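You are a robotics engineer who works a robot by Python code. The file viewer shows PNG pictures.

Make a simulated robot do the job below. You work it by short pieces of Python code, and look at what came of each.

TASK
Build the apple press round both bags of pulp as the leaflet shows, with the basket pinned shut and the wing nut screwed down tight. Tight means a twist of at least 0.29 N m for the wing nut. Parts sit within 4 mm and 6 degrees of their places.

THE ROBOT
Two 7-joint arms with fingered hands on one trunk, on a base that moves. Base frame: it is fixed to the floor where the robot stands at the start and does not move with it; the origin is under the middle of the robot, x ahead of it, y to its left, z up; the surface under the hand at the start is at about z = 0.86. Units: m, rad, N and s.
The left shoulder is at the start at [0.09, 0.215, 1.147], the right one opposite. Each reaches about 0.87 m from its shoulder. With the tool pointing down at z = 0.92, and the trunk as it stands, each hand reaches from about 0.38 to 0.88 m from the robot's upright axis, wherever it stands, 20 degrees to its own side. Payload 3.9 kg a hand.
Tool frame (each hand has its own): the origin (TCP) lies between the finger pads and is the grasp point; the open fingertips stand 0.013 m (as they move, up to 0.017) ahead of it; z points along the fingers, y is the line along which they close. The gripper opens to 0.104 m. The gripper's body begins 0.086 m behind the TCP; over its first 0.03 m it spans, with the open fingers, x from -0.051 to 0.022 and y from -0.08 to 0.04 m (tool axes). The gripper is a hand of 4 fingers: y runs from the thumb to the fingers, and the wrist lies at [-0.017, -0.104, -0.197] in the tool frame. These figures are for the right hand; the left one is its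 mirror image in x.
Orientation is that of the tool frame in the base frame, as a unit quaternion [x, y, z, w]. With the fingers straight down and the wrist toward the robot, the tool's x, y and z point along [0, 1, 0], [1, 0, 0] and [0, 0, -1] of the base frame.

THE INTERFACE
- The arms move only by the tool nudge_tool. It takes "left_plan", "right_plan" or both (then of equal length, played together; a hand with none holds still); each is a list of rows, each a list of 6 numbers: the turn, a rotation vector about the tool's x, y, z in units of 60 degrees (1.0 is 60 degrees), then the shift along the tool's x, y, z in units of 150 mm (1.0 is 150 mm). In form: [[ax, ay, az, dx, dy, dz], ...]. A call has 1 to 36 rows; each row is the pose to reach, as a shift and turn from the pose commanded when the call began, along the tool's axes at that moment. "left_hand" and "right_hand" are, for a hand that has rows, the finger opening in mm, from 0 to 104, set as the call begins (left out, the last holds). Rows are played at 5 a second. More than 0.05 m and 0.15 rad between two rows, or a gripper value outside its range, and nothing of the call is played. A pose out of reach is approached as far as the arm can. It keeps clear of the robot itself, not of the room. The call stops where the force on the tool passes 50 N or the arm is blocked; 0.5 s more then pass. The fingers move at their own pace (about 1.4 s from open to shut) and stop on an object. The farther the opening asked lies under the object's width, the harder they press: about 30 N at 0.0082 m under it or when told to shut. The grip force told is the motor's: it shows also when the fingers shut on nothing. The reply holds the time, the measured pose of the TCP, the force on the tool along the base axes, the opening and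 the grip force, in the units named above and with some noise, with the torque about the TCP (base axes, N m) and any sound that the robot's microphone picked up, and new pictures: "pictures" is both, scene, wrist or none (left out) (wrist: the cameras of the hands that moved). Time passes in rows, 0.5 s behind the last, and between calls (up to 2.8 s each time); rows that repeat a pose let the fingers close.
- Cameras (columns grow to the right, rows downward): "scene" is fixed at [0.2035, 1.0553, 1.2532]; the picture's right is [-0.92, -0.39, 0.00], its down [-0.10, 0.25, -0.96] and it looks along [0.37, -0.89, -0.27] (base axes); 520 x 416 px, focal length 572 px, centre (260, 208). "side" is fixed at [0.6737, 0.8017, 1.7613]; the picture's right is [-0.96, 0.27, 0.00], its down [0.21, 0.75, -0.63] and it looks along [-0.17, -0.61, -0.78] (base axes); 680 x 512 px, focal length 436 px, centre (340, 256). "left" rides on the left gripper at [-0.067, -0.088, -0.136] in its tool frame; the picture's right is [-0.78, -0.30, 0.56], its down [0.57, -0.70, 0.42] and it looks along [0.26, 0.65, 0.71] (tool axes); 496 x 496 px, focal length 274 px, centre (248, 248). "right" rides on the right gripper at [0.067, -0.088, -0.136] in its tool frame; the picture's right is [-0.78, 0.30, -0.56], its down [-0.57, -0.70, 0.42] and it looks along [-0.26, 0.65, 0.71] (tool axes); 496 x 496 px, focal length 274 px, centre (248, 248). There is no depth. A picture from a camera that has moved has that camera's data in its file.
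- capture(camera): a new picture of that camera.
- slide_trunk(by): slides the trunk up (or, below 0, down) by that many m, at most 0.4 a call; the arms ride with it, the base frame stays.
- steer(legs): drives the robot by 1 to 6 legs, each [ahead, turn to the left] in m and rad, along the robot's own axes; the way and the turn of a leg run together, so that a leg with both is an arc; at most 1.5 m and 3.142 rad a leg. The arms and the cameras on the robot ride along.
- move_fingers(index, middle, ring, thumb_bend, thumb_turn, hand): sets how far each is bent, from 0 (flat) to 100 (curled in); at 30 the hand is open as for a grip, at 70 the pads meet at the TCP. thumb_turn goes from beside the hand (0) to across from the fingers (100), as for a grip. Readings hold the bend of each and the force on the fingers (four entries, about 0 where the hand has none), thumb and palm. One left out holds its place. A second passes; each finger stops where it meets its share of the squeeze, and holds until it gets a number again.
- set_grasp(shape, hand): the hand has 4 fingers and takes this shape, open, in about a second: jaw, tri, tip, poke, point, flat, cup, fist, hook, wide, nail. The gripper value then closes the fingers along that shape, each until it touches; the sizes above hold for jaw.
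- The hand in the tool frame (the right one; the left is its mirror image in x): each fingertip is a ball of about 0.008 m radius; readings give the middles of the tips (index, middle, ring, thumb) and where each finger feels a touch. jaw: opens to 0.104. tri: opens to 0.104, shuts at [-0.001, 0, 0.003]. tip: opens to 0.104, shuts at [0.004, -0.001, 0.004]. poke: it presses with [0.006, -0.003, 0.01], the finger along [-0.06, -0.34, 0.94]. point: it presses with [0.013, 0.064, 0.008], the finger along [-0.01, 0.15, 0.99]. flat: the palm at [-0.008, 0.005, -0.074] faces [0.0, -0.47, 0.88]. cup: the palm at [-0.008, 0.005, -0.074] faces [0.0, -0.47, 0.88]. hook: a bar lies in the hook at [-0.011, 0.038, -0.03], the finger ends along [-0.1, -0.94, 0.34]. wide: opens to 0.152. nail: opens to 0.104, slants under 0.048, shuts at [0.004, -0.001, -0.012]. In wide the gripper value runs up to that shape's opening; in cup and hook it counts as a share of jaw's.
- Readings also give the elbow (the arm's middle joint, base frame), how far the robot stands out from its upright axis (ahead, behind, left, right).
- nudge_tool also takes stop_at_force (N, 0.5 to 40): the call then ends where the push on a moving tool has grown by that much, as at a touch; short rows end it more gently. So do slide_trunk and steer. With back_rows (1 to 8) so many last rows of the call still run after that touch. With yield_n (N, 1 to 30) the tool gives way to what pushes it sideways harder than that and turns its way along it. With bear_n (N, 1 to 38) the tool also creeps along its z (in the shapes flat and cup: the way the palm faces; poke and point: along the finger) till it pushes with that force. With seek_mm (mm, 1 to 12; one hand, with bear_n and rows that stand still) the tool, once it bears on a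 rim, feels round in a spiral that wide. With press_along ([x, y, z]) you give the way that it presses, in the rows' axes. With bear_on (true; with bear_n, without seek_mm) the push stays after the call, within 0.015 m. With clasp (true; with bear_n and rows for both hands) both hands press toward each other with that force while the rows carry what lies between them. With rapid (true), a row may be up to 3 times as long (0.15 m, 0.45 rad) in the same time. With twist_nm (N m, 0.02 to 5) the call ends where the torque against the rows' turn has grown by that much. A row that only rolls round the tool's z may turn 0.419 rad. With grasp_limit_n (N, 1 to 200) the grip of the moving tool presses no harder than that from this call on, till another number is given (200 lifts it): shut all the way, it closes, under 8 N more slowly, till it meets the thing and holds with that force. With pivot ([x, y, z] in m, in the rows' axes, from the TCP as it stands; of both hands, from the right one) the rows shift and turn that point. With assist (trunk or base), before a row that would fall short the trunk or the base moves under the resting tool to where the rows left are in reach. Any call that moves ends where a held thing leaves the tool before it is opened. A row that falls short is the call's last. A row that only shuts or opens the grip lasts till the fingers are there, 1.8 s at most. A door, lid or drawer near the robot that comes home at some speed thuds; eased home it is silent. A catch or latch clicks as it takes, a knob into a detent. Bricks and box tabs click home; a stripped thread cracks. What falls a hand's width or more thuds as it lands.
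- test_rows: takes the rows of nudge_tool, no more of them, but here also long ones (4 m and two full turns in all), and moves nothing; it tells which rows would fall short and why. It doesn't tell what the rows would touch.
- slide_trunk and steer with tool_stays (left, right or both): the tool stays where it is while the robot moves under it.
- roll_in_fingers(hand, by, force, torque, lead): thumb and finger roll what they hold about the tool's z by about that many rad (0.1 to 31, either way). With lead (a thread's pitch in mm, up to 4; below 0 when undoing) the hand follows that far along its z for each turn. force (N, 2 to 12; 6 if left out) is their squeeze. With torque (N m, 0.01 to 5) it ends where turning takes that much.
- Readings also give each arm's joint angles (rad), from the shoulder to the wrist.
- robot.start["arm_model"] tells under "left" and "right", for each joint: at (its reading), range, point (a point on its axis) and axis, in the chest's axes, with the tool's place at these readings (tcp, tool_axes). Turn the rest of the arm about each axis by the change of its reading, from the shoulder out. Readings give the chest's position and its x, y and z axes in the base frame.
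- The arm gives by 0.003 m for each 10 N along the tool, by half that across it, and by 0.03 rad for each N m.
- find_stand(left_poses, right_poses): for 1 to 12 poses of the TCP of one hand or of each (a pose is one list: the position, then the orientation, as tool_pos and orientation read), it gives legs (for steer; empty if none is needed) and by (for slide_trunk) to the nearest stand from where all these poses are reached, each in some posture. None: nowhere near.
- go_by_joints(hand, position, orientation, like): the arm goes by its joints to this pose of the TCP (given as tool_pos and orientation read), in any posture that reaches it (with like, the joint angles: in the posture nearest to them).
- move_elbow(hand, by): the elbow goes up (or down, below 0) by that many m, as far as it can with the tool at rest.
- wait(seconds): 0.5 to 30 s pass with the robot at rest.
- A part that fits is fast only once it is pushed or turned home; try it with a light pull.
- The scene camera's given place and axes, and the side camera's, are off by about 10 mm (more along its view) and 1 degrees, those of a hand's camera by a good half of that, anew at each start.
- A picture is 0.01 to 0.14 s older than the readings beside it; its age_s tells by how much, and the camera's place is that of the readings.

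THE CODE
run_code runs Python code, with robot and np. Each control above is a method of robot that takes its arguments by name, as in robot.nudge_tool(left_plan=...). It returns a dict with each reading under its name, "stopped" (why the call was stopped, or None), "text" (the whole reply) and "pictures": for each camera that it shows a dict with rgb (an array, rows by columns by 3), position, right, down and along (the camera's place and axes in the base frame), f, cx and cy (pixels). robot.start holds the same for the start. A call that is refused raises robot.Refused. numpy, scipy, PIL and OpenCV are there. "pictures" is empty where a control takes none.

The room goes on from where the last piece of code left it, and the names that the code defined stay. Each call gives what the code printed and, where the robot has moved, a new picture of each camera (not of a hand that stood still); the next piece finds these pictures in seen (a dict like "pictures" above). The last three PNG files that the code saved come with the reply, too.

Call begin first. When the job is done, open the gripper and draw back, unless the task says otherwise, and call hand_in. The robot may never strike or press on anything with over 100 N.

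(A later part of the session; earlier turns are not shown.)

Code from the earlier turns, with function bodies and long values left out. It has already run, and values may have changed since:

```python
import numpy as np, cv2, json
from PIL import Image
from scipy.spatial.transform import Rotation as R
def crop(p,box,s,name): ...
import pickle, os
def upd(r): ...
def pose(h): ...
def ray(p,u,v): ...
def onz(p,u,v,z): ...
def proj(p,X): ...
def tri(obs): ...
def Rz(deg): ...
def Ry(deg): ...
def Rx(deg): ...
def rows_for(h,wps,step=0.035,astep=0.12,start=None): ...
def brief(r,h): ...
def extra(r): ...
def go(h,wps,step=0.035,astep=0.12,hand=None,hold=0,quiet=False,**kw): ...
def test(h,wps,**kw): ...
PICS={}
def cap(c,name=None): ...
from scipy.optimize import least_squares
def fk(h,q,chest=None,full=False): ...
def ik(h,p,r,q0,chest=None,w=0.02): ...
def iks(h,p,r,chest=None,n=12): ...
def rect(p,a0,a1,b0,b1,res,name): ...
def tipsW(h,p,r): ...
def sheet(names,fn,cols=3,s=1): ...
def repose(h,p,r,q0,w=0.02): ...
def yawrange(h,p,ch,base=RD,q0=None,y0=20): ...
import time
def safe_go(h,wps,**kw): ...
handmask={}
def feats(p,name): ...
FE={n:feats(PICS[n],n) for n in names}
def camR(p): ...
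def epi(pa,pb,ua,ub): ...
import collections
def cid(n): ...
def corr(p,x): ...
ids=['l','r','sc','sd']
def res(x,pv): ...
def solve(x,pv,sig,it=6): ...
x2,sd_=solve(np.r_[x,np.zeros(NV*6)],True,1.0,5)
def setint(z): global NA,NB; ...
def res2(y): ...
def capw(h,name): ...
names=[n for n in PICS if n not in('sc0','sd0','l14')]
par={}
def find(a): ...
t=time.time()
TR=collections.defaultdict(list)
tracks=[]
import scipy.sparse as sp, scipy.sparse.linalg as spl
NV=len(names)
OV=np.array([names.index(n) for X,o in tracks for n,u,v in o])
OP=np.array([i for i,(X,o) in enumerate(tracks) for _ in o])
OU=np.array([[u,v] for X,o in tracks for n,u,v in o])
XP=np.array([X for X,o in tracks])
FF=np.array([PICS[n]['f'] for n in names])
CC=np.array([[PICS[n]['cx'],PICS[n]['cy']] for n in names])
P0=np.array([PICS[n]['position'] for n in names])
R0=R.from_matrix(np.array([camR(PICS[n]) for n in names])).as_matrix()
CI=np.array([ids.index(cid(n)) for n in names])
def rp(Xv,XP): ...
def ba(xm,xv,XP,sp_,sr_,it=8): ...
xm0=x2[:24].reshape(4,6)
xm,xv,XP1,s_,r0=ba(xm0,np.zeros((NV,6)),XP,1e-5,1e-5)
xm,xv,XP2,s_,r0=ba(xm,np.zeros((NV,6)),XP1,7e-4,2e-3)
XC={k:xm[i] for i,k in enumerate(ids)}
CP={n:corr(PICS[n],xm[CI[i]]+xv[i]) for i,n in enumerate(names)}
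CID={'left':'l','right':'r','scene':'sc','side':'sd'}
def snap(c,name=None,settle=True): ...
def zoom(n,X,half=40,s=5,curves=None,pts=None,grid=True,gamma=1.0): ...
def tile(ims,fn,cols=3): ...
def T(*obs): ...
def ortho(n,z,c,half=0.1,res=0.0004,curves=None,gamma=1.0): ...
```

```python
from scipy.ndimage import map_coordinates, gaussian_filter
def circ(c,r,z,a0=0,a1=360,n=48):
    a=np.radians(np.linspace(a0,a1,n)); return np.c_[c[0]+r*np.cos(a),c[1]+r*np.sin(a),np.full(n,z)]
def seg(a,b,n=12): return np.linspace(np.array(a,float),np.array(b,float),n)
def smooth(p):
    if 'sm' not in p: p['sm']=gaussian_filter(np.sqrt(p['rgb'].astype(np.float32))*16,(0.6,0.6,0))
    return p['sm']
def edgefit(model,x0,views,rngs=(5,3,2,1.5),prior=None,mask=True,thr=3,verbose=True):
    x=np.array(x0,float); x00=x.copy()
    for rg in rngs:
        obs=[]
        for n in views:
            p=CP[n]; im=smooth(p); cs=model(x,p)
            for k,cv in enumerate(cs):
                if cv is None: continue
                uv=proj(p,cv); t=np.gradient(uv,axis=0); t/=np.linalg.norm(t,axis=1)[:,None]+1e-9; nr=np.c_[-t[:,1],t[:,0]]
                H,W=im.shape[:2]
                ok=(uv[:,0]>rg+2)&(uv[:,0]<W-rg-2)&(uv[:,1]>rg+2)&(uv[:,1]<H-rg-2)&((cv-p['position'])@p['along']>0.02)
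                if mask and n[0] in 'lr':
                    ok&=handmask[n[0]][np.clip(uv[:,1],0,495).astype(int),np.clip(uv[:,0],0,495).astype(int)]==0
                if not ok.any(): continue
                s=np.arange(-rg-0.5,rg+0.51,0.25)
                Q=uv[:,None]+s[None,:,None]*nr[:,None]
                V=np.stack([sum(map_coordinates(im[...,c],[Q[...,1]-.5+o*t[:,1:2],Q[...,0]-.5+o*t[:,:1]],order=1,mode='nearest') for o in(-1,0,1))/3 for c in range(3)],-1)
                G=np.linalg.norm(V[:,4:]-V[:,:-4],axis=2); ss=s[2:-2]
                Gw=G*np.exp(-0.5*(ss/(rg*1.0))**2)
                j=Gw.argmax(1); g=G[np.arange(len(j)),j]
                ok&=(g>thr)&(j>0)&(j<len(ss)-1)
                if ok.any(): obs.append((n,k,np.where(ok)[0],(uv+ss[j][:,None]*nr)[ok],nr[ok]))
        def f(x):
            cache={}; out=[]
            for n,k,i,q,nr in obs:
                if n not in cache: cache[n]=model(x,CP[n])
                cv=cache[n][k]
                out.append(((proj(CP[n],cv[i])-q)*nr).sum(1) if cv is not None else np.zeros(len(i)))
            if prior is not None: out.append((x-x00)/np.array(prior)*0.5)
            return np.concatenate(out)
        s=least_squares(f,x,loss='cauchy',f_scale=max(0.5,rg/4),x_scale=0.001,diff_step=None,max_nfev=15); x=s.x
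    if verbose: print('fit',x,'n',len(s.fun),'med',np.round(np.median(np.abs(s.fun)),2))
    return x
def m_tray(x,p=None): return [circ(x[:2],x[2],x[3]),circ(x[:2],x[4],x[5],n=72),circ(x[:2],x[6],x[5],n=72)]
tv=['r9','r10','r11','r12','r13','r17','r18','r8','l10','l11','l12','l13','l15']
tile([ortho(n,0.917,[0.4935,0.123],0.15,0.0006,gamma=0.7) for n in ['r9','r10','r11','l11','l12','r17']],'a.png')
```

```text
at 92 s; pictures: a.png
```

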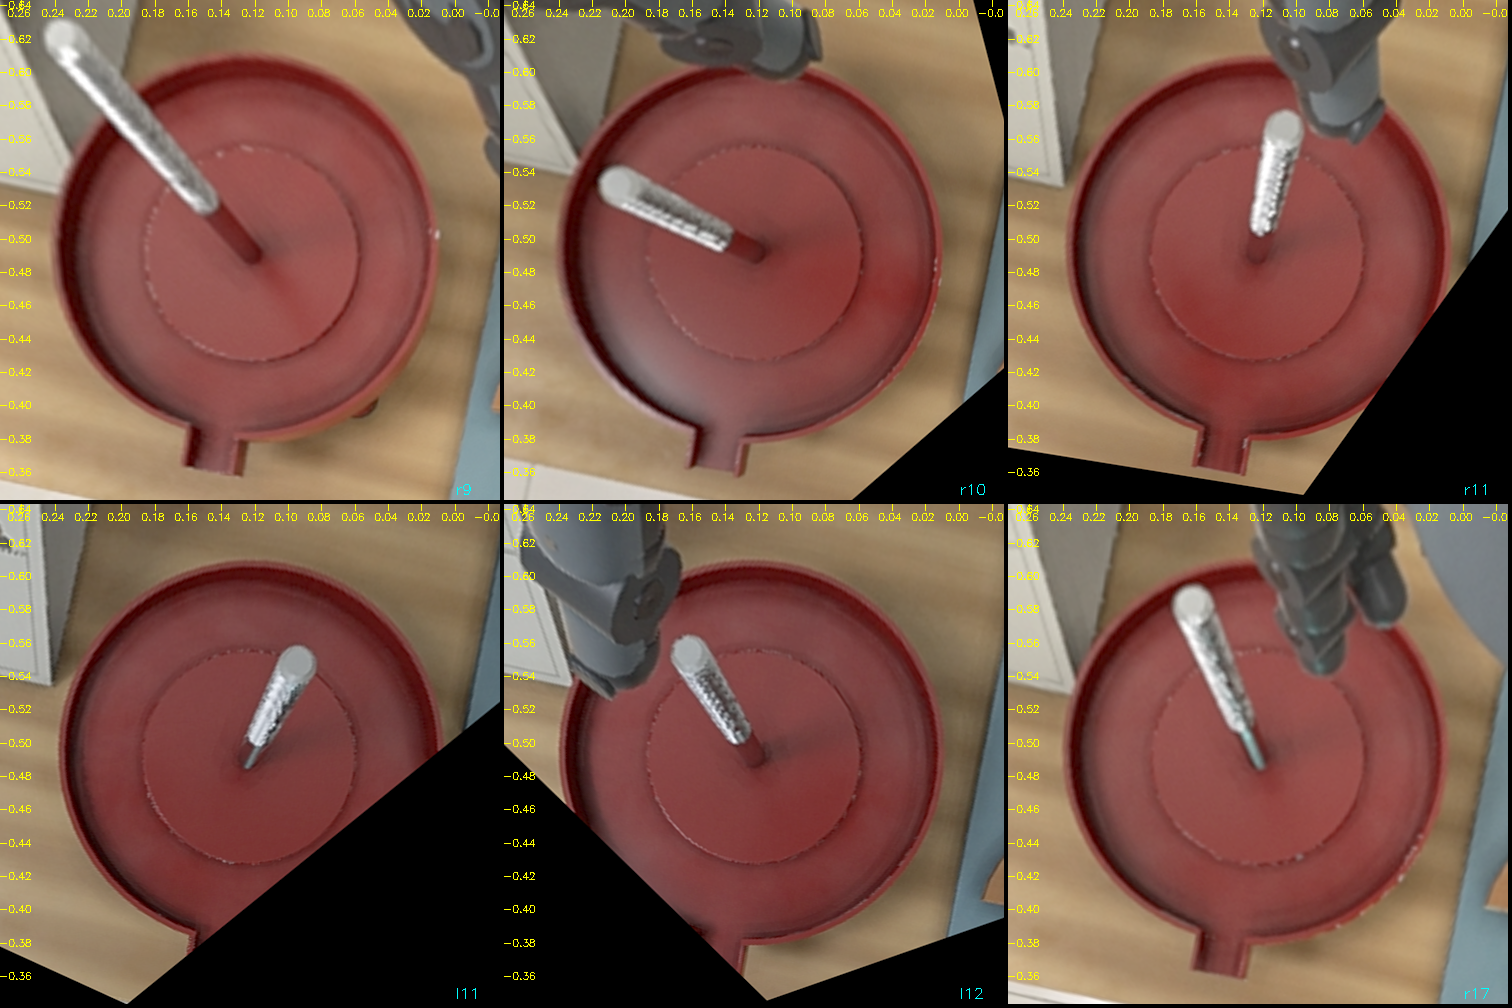

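```python
xt=edgefit(m_tray,[0.4915,0.1225,0.064,0.917,0.111,0.929,0.108],tv,rngs=(3,2,1.5),thr=2)
TC=xt[:2].copy()
def fr(c,yaw,pts):
    pts=np.atleast_2d(np.array(pts,float)); return Rz(yaw).apply(pts)+[c[0],c[1],0]
def m_spout(x,p=None):
    yaw=x[0]*1000;w,L,z=x[1:]
    return [fr(TC,yaw,seg([-0.113,s*w,z],[-L,s*w,z],8)) for s in(-1,1)]
xs=edgefit(m_spout,[-0.0095,0.016,0.131,0.921],['r9','r10','r11','r17','r18','l10','r14','r7','r16'],rngs=(3,2,1.5),prior=[.01,.003,1e-5,.005])
cv=m_tray(xt)+m_spout(xs)+[circ(TC,0.007,1.076)]
tile([zoom(n,[*TC,0.94],(120,100),2,curves=cv,grid=False,gamma=.7) for n in ['r9','r10','l10','r8','sc1','sd1']],'a.png')
tile([ortho(n,0.935,[0.5,-0.17],0.23,0.0008,gamma=0.8) for n in ['r2','r20','l13','r13']],'b.png',2)
```

```text
fit [0.4922 0.1232 0.0639 0.914  0.1094 0.9254 0.1094] n 2019 med 0.22
fit [-0.0094  0.0146  0.131   0.922 ] n 129 med 0.21
at 92 s; pictures: a.png, b.png
```

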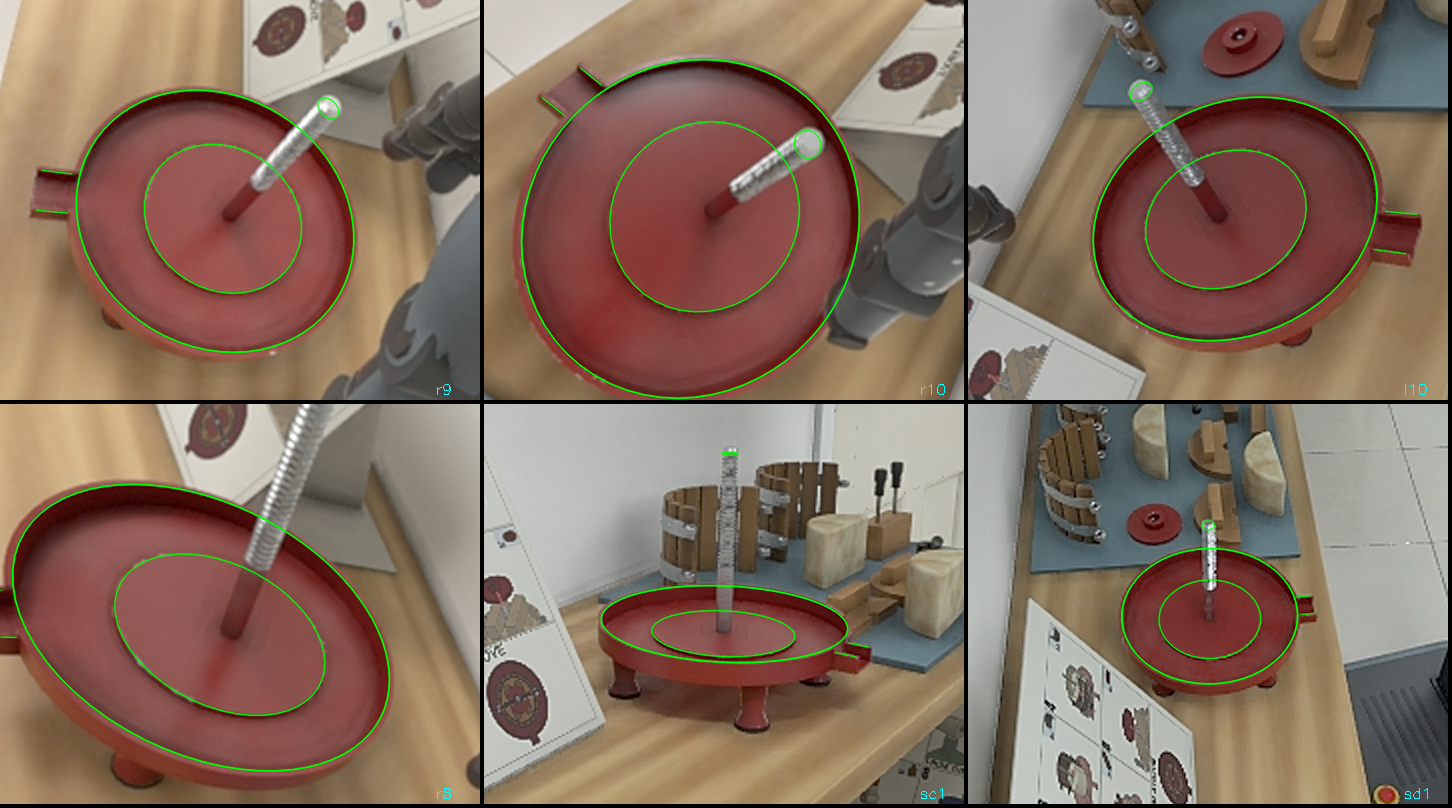

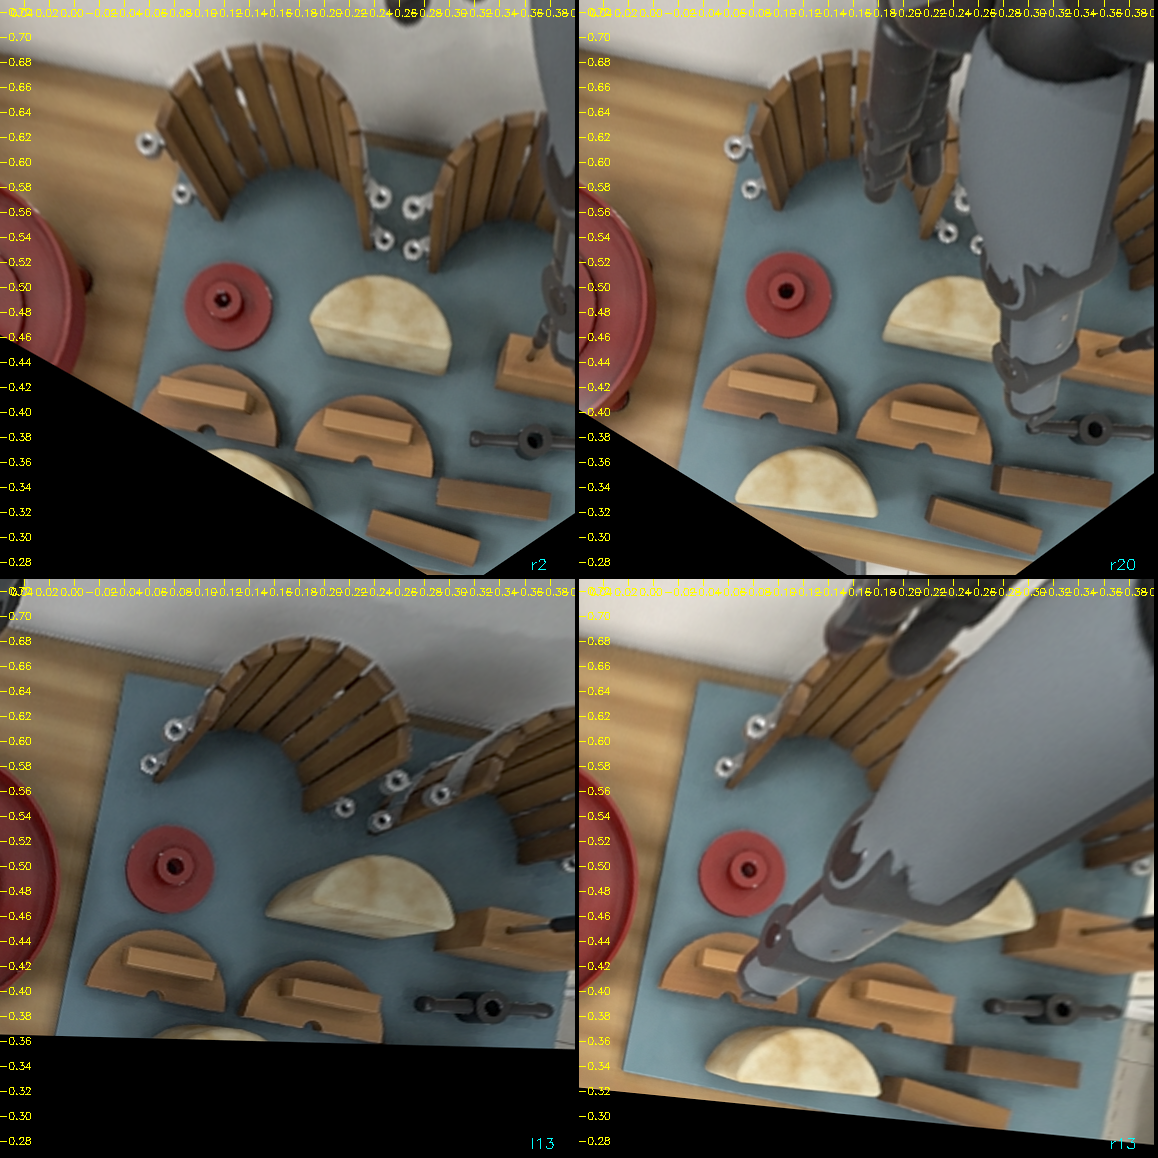

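```python
E={}
E['A1u']=T(('r3',79,58),('r6',58,226),('r5',166,158),('l13',300,261))
E['A1l']=T(('r3',74,94),('r6',53,251),('r5',154,183),('l13',313,273))
E['A2u']=T(('r6',217,303),('r4',207,257),('r8',332,369),('r14',298,411),('l13',341,169))
E['A2l']=T(('r6',198,315),('r4',191,272),('r8',303,373),('r14',271,411),('l13',349,190))
E['B1u']=T(('r3',178,190),('r4',206,275),('r8',345,395),('r14',298,440),('l13',349,157))
E['B1l']=T(('r3',163,212),('r4',189,289),('r8',313,396),('r14',271,437),('l13',358,175))
E['B2u']=T(('r4',214,461),('r5',350,405),('r0',218,264),('r6',338,363))
E['B2l']=T(('r4',190,456),('r5',319,407),('r0',202,277),('r6',313,368))
def m_eye(x,p=None): return [circ(x[:2],x[3],x[2],n=20)]
ev=['r0','r2','r3','r4','r5','r6','r8','r14','l13','l12','r20']
ims=[]
for k in ['A1u','A2u','B2u']:
    for n in (['r3','r6','r0','sc1'] if k=='A1u' else ['r4','r14','r0','sc1'] if k=='A2u' else ['r4','r5','r0','sc1']):
        ims.append(zoom(n,E[k]-[0,0,0.02],35,5,pts=np.array(list(E.values())),gamma=.7))
tile(ims,'a.png',4)
```

```text
[ 0.5967 -0.0714  0.9574] [(1.3, 0.3), (-0.7, 1.3), (0.6, -1.0), (0.5, 0.5)]
[ 0.5962 -0.0713  0.9051] [(1.4, -0.5), (0.6, 0.8), (-0.7, -0.2), (0.3, 0.4)]
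[ 0.5599 -0.2449  0.952 ] [(2.7, 1.7), (1.6, -1.4), (1.3, 1.0), (0.1, 0.4), (0.3, 3.1)]
[ 0.5618 -0.2445  0.8968] [(0.8, 0.2), (0.4, -0.3), (0.1, 0.4), (0.3, -0.1), (0.3, 0.8)]
[ 0.5478 -0.2711  0.957 ] [(0.3, 0.4), (0.8, -0.3), (-0.5, 0.1), (0.6, -0.5), (0.7, -0.0)]
[ 0.5473 -0.2706  0.9062] [(0.8, 0.2), (-0.4, -0.5), (0.4, 0.9), (-0.3, -0.7), (-0.3, 0.3)]
[ 0.5149 -0.444   0.9472] [(0.6, -1.8), (0.5, -0.1), (-0.4, 1.2), (0.4, -0.3)]
[ 0.5133 -0.4438  0.8967] [(0.1, -1.9), (1.0, -0.1), (0.1, 1.0), (-0.3, 0.0)]
at 92 s; pictures: a.png
```

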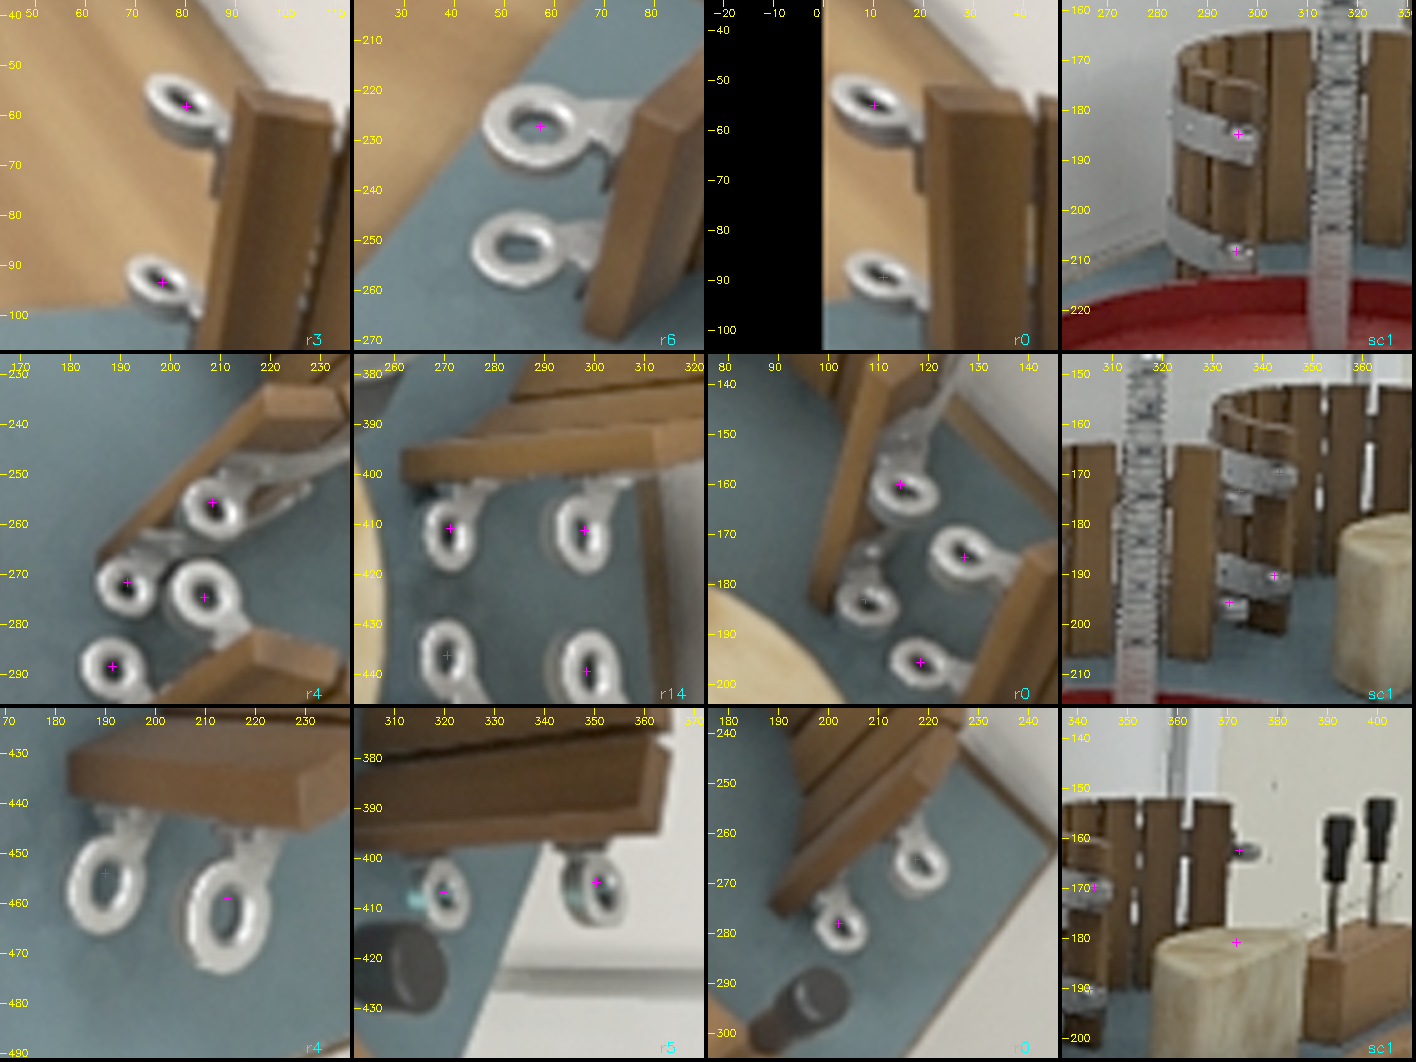

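```python
ZM=0.868
def loc(x,pts,dz=0): # x: cx,cy,yaw/1000
    return fr(x[:2],x[2]*1000,pts)+[0,0,dz]
def eyes_local(re,zh,zl,dz): return np.array([[0,re,zh],[0,re,zh-dz],[0,-re,zl],[0,-re,zl-dz]])
def m_eyes(x,p=None):
    P=loc(x,eyes_local(x[3],x[4],x[5],x[6]))
    return [circ(q,x[7],q[2]-0.0005,n=20) for q in P]
def m_stavetop(x,ri,ro,z,w):
    out=[]
    for i in range(8):
        a=-90+22.5*(i+.5)
        for r_ in (ri,ro): out.append(loc(x,Rz(a).apply(seg([r_,-w,z],[r_,w,z],5))))
    return out
bv=['r0','r2','r3','r4','r5','r6','r8','r14','l13','l12','r20','r1','r7','r15','r16']
xa=edgefit(m_eyes,[0.5785,-0.158,-0.0116,0.0888,0.957,0.949,0.051,0.0085],bv,rngs=(2.5,2,1.5))
xb=edgefit(m_eyes,[0.531,-0.3573,-0.011,0.0888,0.957,0.949,0.051,0.0085],bv,rngs=(2.5,2,1.5))
cv=m_eyes(xa)+m_eyes(xb)+m_stavetop(xa,0.066,0.074,0.975,0.011)+m_stavetop(xb,0.066,0.074,0.975,0.011)
tile([zoom(n,X,90,3,curves=cv,gamma=.6) for n,X in [('r6',[0.62,-0.16,0.94]),('r3',[0.62,-0.16,0.94]),('r0',[0.56,-0.36,0.94]),('r4',[0.56,-0.36,0.94]),('l12',[0.62,-0.16,0.94]),('sc1',[0.6,-0.2,0.94])]],'a.png')
```

```text
fit [ 0.579  -0.1582 -0.0111  0.089   0.9589  0.9497  0.0533  0.0082] n 784 med 0.21
fit [ 0.5307 -0.3583 -0.011   0.089   0.9592  0.9492  0.0531  0.0083] n 584 med 0.24
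at 92 s; pictures: a.png
```

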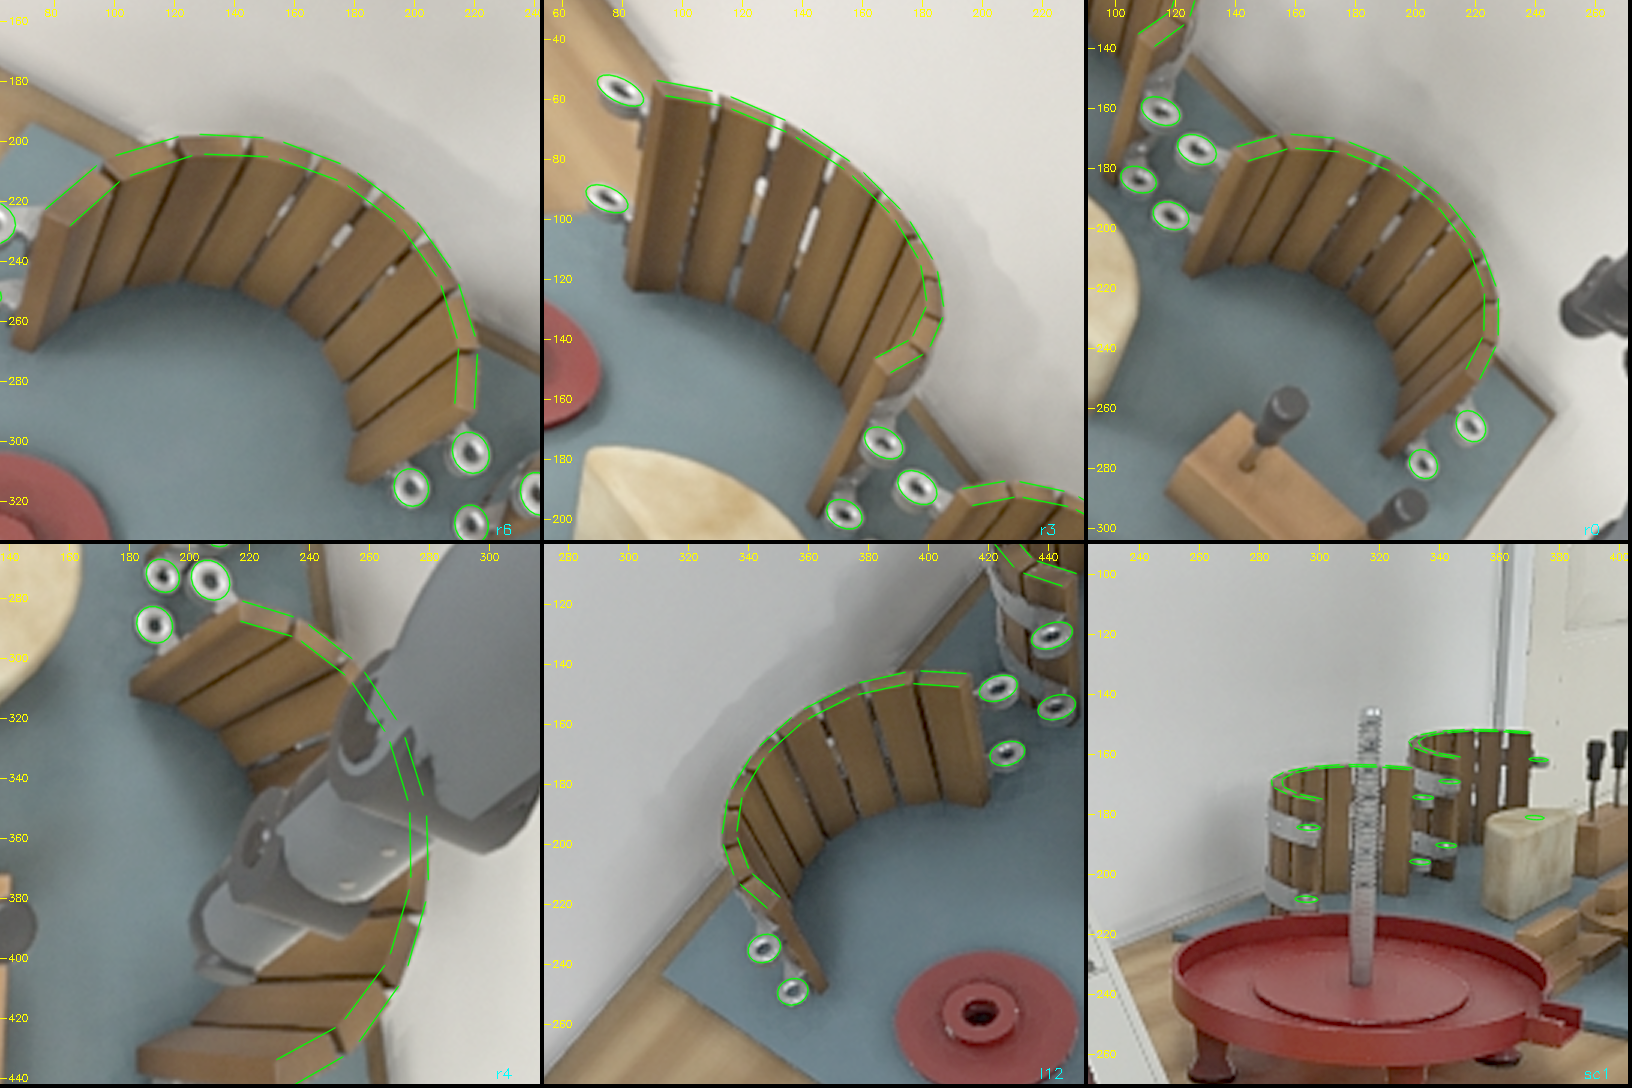

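```python
def m_bk(x,p=None):
    out=[]
    for xx in (xa,xb):
        out+=m_stavetop(xx,x[0],x[1],x[2],0.009)
        for i in range(8):
            a=-90+22.5*(i+.5); cv=loc(xx,Rz(a).apply(seg([x[0],-.009,x[3]],[x[0],.009,x[3]],5)))
            nrm=Rz(xx[2]*1000+a).apply([-1,0,0])
            out.append(cv if p is None or (p['position']-cv[2])@nrm>0.08 else None)
    return out
xk=edgefit(m_bk,[0.066,0.074,0.975,0.868],['r0','r2','r3','r4','r5','r6','l12','l13','r1','r7','r15'],rngs=(2,1.5,1.5))
def m_bag(x,p=None):
    Rr,d,z=x[3:6]; a=np.degrees(np.arccos(d/Rr)); h=np.sqrt(Rr**2-d**2)
    return [loc(x,circ([0,0],Rr,z,-a+6,a-6,24)),loc(x,seg([d,-h+.006,z],[d,h-.006,z],14))]
def m_lid(x,p=None):
    Rr,z,b0,b1,bl,bz=x[3:9]
    return [loc(x,circ([0,0],Rr,z,-85,85,24)),loc(x,seg([0.001,-Rr+.003,z],[0.001,-.012,z],8)),loc(x,seg([0.001,Rr-.003,z],[0.001,.012,z],8)),
      loc(x,seg([b0,-bl+.002,bz],[b0,bl-.002,bz])),loc(x,seg([b1,-bl+.002,bz],[b1,bl-.002,bz])),loc(x,seg([b0+.002,bl,bz],[b1-.002,bl,bz],4)),loc(x,seg([b0+.002,-bl,bz],[b1-.002,-bl,bz],4))]
def m_box(x,p=None):
    w,l,z=x[3:6]
    return [loc(x,seg([s*w,-l+.002,z],[s*w,l-.002,z])) for s in(-1,1)]+[loc(x,seg([-w+.002,s*l,z],[w-.002,s*l,z],5)) for s in(-1,1)]
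tile([ortho(n,z,c,0.075,0.0004,gamma=0.8) for z,c,ns in [(0.935,[0.35,-0.12],['r20','r8','r14','r13']),(0.935,[0.485,-0.24],['r2','r3','r4','l13']),(0.90,[0.44,-0.05],['r20','r8','r14','l13'])] for n in ns],'a.png',4)
tile([ortho(n,z,c,0.075,0.0004,gamma=0.8) for z,c,ns in [(0.89,[0.32,-0.34],['r20','r2','r13','r0']),(0.885,[0.39,-0.38],['r2','r3','r4','r0']),(0.91,[0.45,-0.385],['r0','r3','r4','r5'])] for n in ns],'b.png',4)
```

```text
fit [0.0661 0.0747 0.9743 0.8707] n 1536 med 0.23
at 92 s; pictures: a.png, b.png
```

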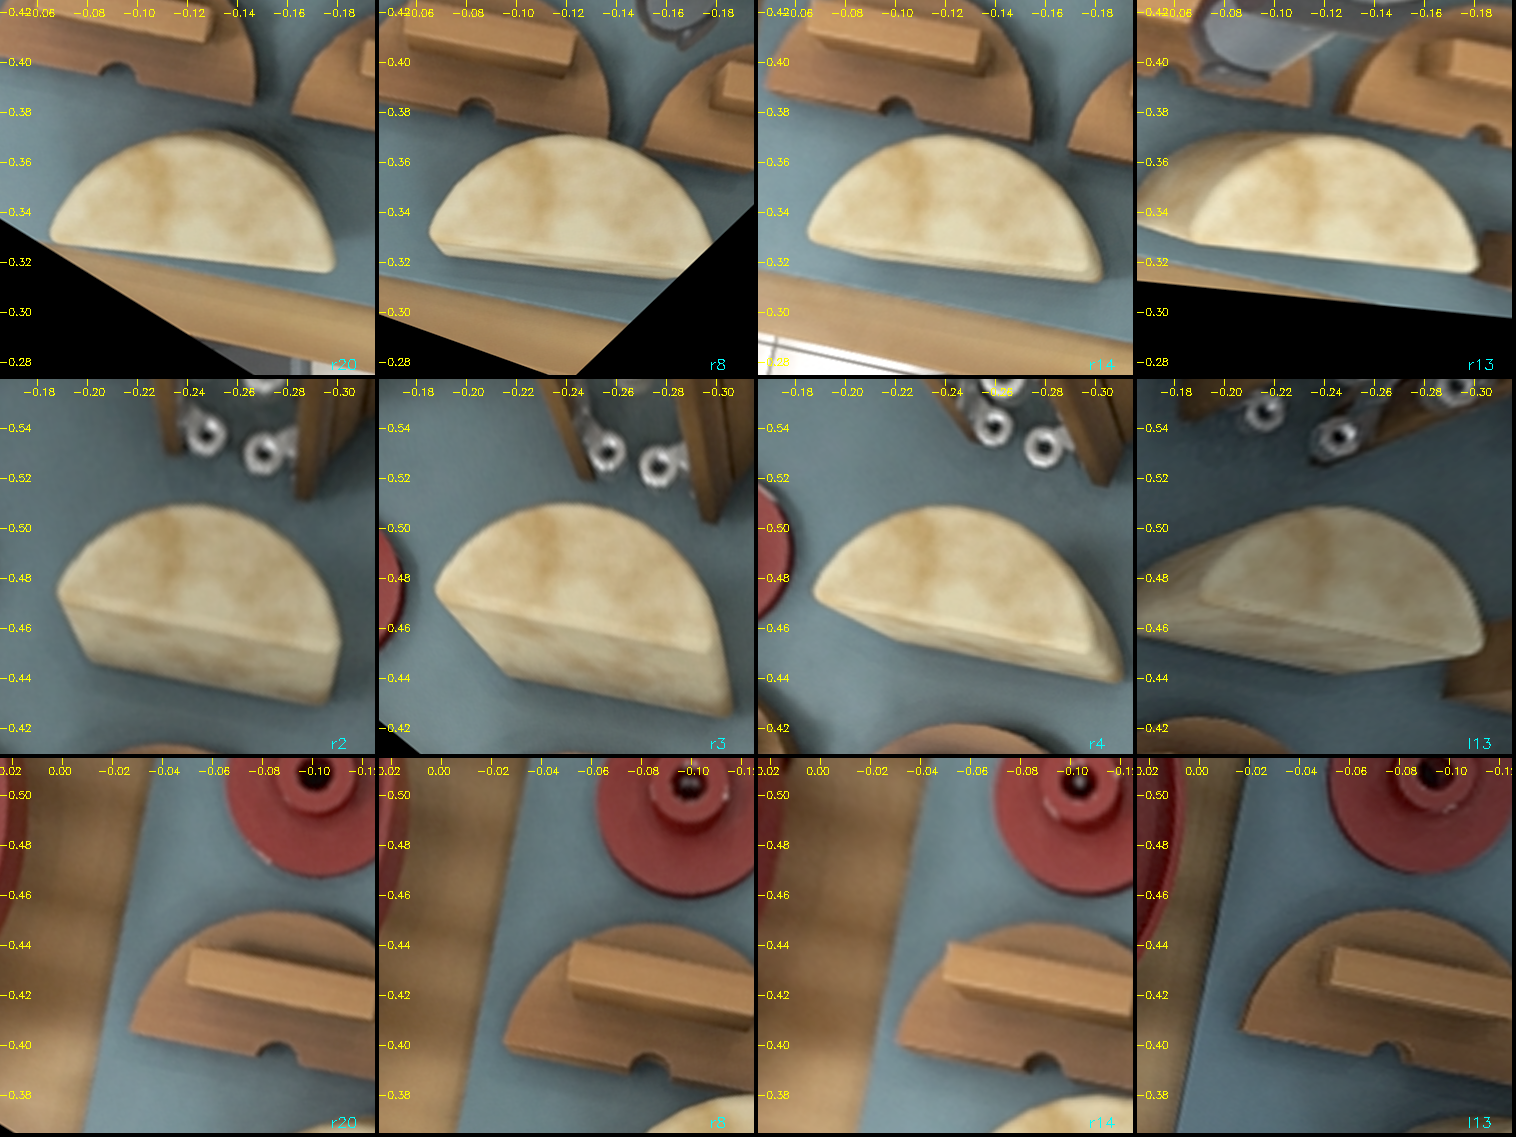

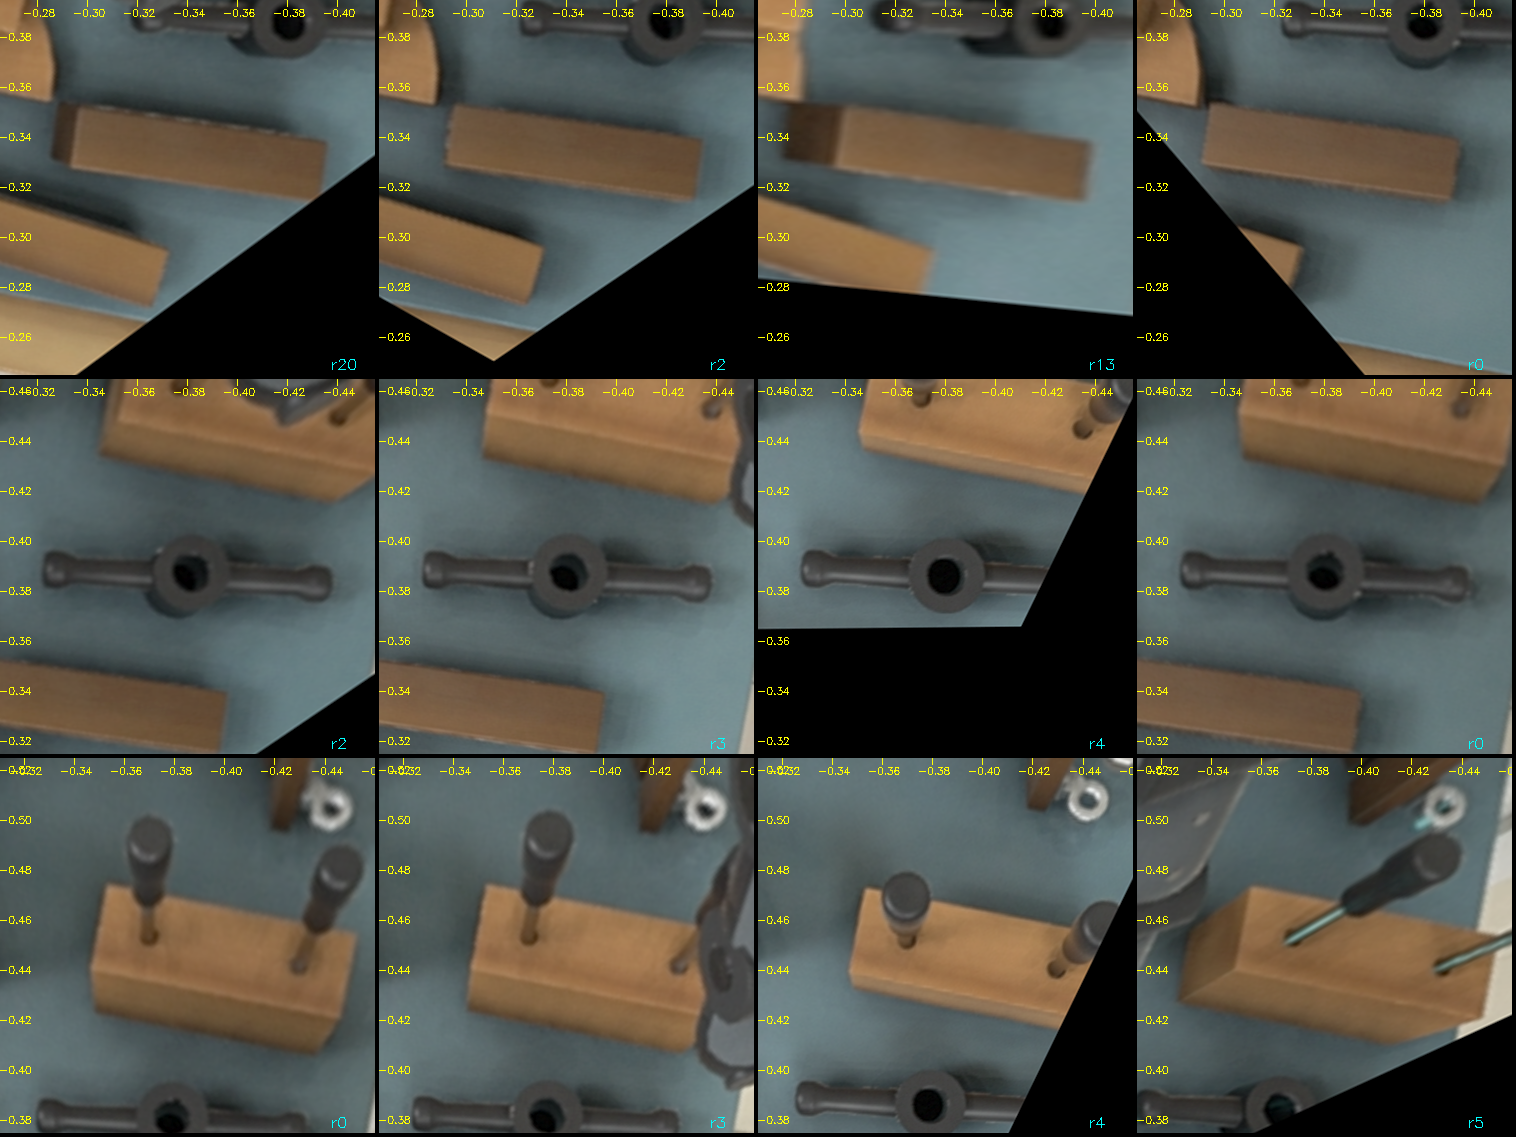

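```python
OB={}
OB['bag1']=edgefit(m_bag,[0.3095,-0.123,-0.0058,0.061,0.012,0.935],['r20','r8','r14','r13','r16','r17','l10'],rngs=(3,2,1.5))
OB['bag2']=edgefit(m_bag,[0.449,-0.247,-0.0105,0.061,0.012,0.935],['r2','r3','r4','l13','r0','r1','r13','r12'],rngs=(3,2,1.5))
OB['lid1']=edgefit(m_lid,[0.4,-0.088,-0.0105,0.063,0.881,0.024,0.039,0.037,0.899],['r20','r8','r14','l13','r9','r5','r4','r7','r2'],rngs=(3,2,1.5))
OB['lid2']=edgefit(m_lid,[0.371,-0.228,-0.0095,0.063,0.881,0.024,0.039,0.037,0.899],['r20','r14','l13','r5','r4','r2','r13'],rngs=(4,3,2,1.5))
OB['blk1']=edgefit(m_box,[0.333,-0.343,-0.008,0.012,0.05,0.892],['r20','r2','r13','r0','r3','r1'],rngs=(3,2,1.5))
OB['blk2']=edgefit(m_box,[0.298,-0.28,-0.0165,0.012,0.05,0.892],['r20','r2','r13','r1','r14'],rngs=(4,3,2,1.5))
def m_plate(x,p=None): return [circ(x[:2],x[2],x[3]),circ(x[:2],x[4],x[5],n=24),circ(x[:2],x[6],x[5],n=16)]
OB['plate']=edgefit(m_plate,[0.5145,-0.098,0.04,0.876,0.016,0.888,0.008],['r20','r2','r13','r3','r4','r5','r6','r7','r8','r15','l12','l13'],rngs=(4,3,2,1.5))
def m_nut(x,p=None): return [circ(x[:2],x[3],x[4],n=24),circ(x[:2],x[5],x[4],n=16)]+[loc(x,seg([s*x[6],t*.02,x[7]],[s*x[6],t*.045,x[7]],6)) for s in(-1,1) for t in(-1,1)]
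OB['nut']=edgefit(m_nut,[0.387,-0.379,-0.003,0.015,0.888,0.007,0.0055,0.88],['r2','r3','r4','r0','r20','l13'],rngs=(2,1.5,1.5))
OB['stand']=edgefit(m_box,[0.447,-0.399,-0.0115,0.0165,0.05,0.91],['r2','r3','r4','r0','r5'],rngs=(2,1.5,1.5))
def allcv():
    return m_bag(OB['bag1'])+m_bag(OB['bag2'])+m_lid(OB['lid1'])+m_lid(OB['lid2'])+m_box(OB['blk1'])+m_box(OB['blk2'])+m_plate(OB['plate'])+m_nut(OB['nut'])+m_box(OB['stand'])
tile([zoom('r20',[140,330],(140,170),3,curves=allcv(),grid=False,gamma=.7),zoom('r2',[120,340],(130,160),3,curves=allcv(),grid=False,gamma=.7)],'a.png',2)
tile([zoom('sc1',[400,205],(70,55),8,curves=allcv(),gamma=.7)],'b.png',1)
```

```text
fit [ 0.3107 -0.1205 -0.0063  0.0597  0.0113  0.9368] n 225 med 0.16
fit [ 0.448  -0.2416 -0.0111  0.0601  0.0118  0.9372] n 264 med 0.06
fit [ 0.3973 -0.086  -0.0099  0.0639  0.8786  0.0248  0.0419  0.0371  0.8911] n 395 med 0.4
fit [ 0.365  -0.2252 -0.011   0.0635  0.8834  0.0244  0.0403  0.0379  0.9047] n 435 med 0.04
fit [ 0.3336 -0.3426 -0.008   0.0125  0.0499  0.8938] n 201 med 0.24
fit [ 0.2987 -0.2795 -0.0166  0.0123  0.0498  0.8944] n 120 med 0.23
fit [ 0.5132 -0.0997  0.0399  0.8764  0.0161  0.8875  0.0071] n 1006 med 0.18
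fit [ 0.3862 -0.3798 -0.0031  0.0149  0.8919  0.0068  0.0053  0.8833] n 318 med 0.2
fit [ 0.4457 -0.3989 -0.0111  0.0172  0.0502  0.9136] n 110 med 0.13
at 92 s; pictures: a.png, b.png
```

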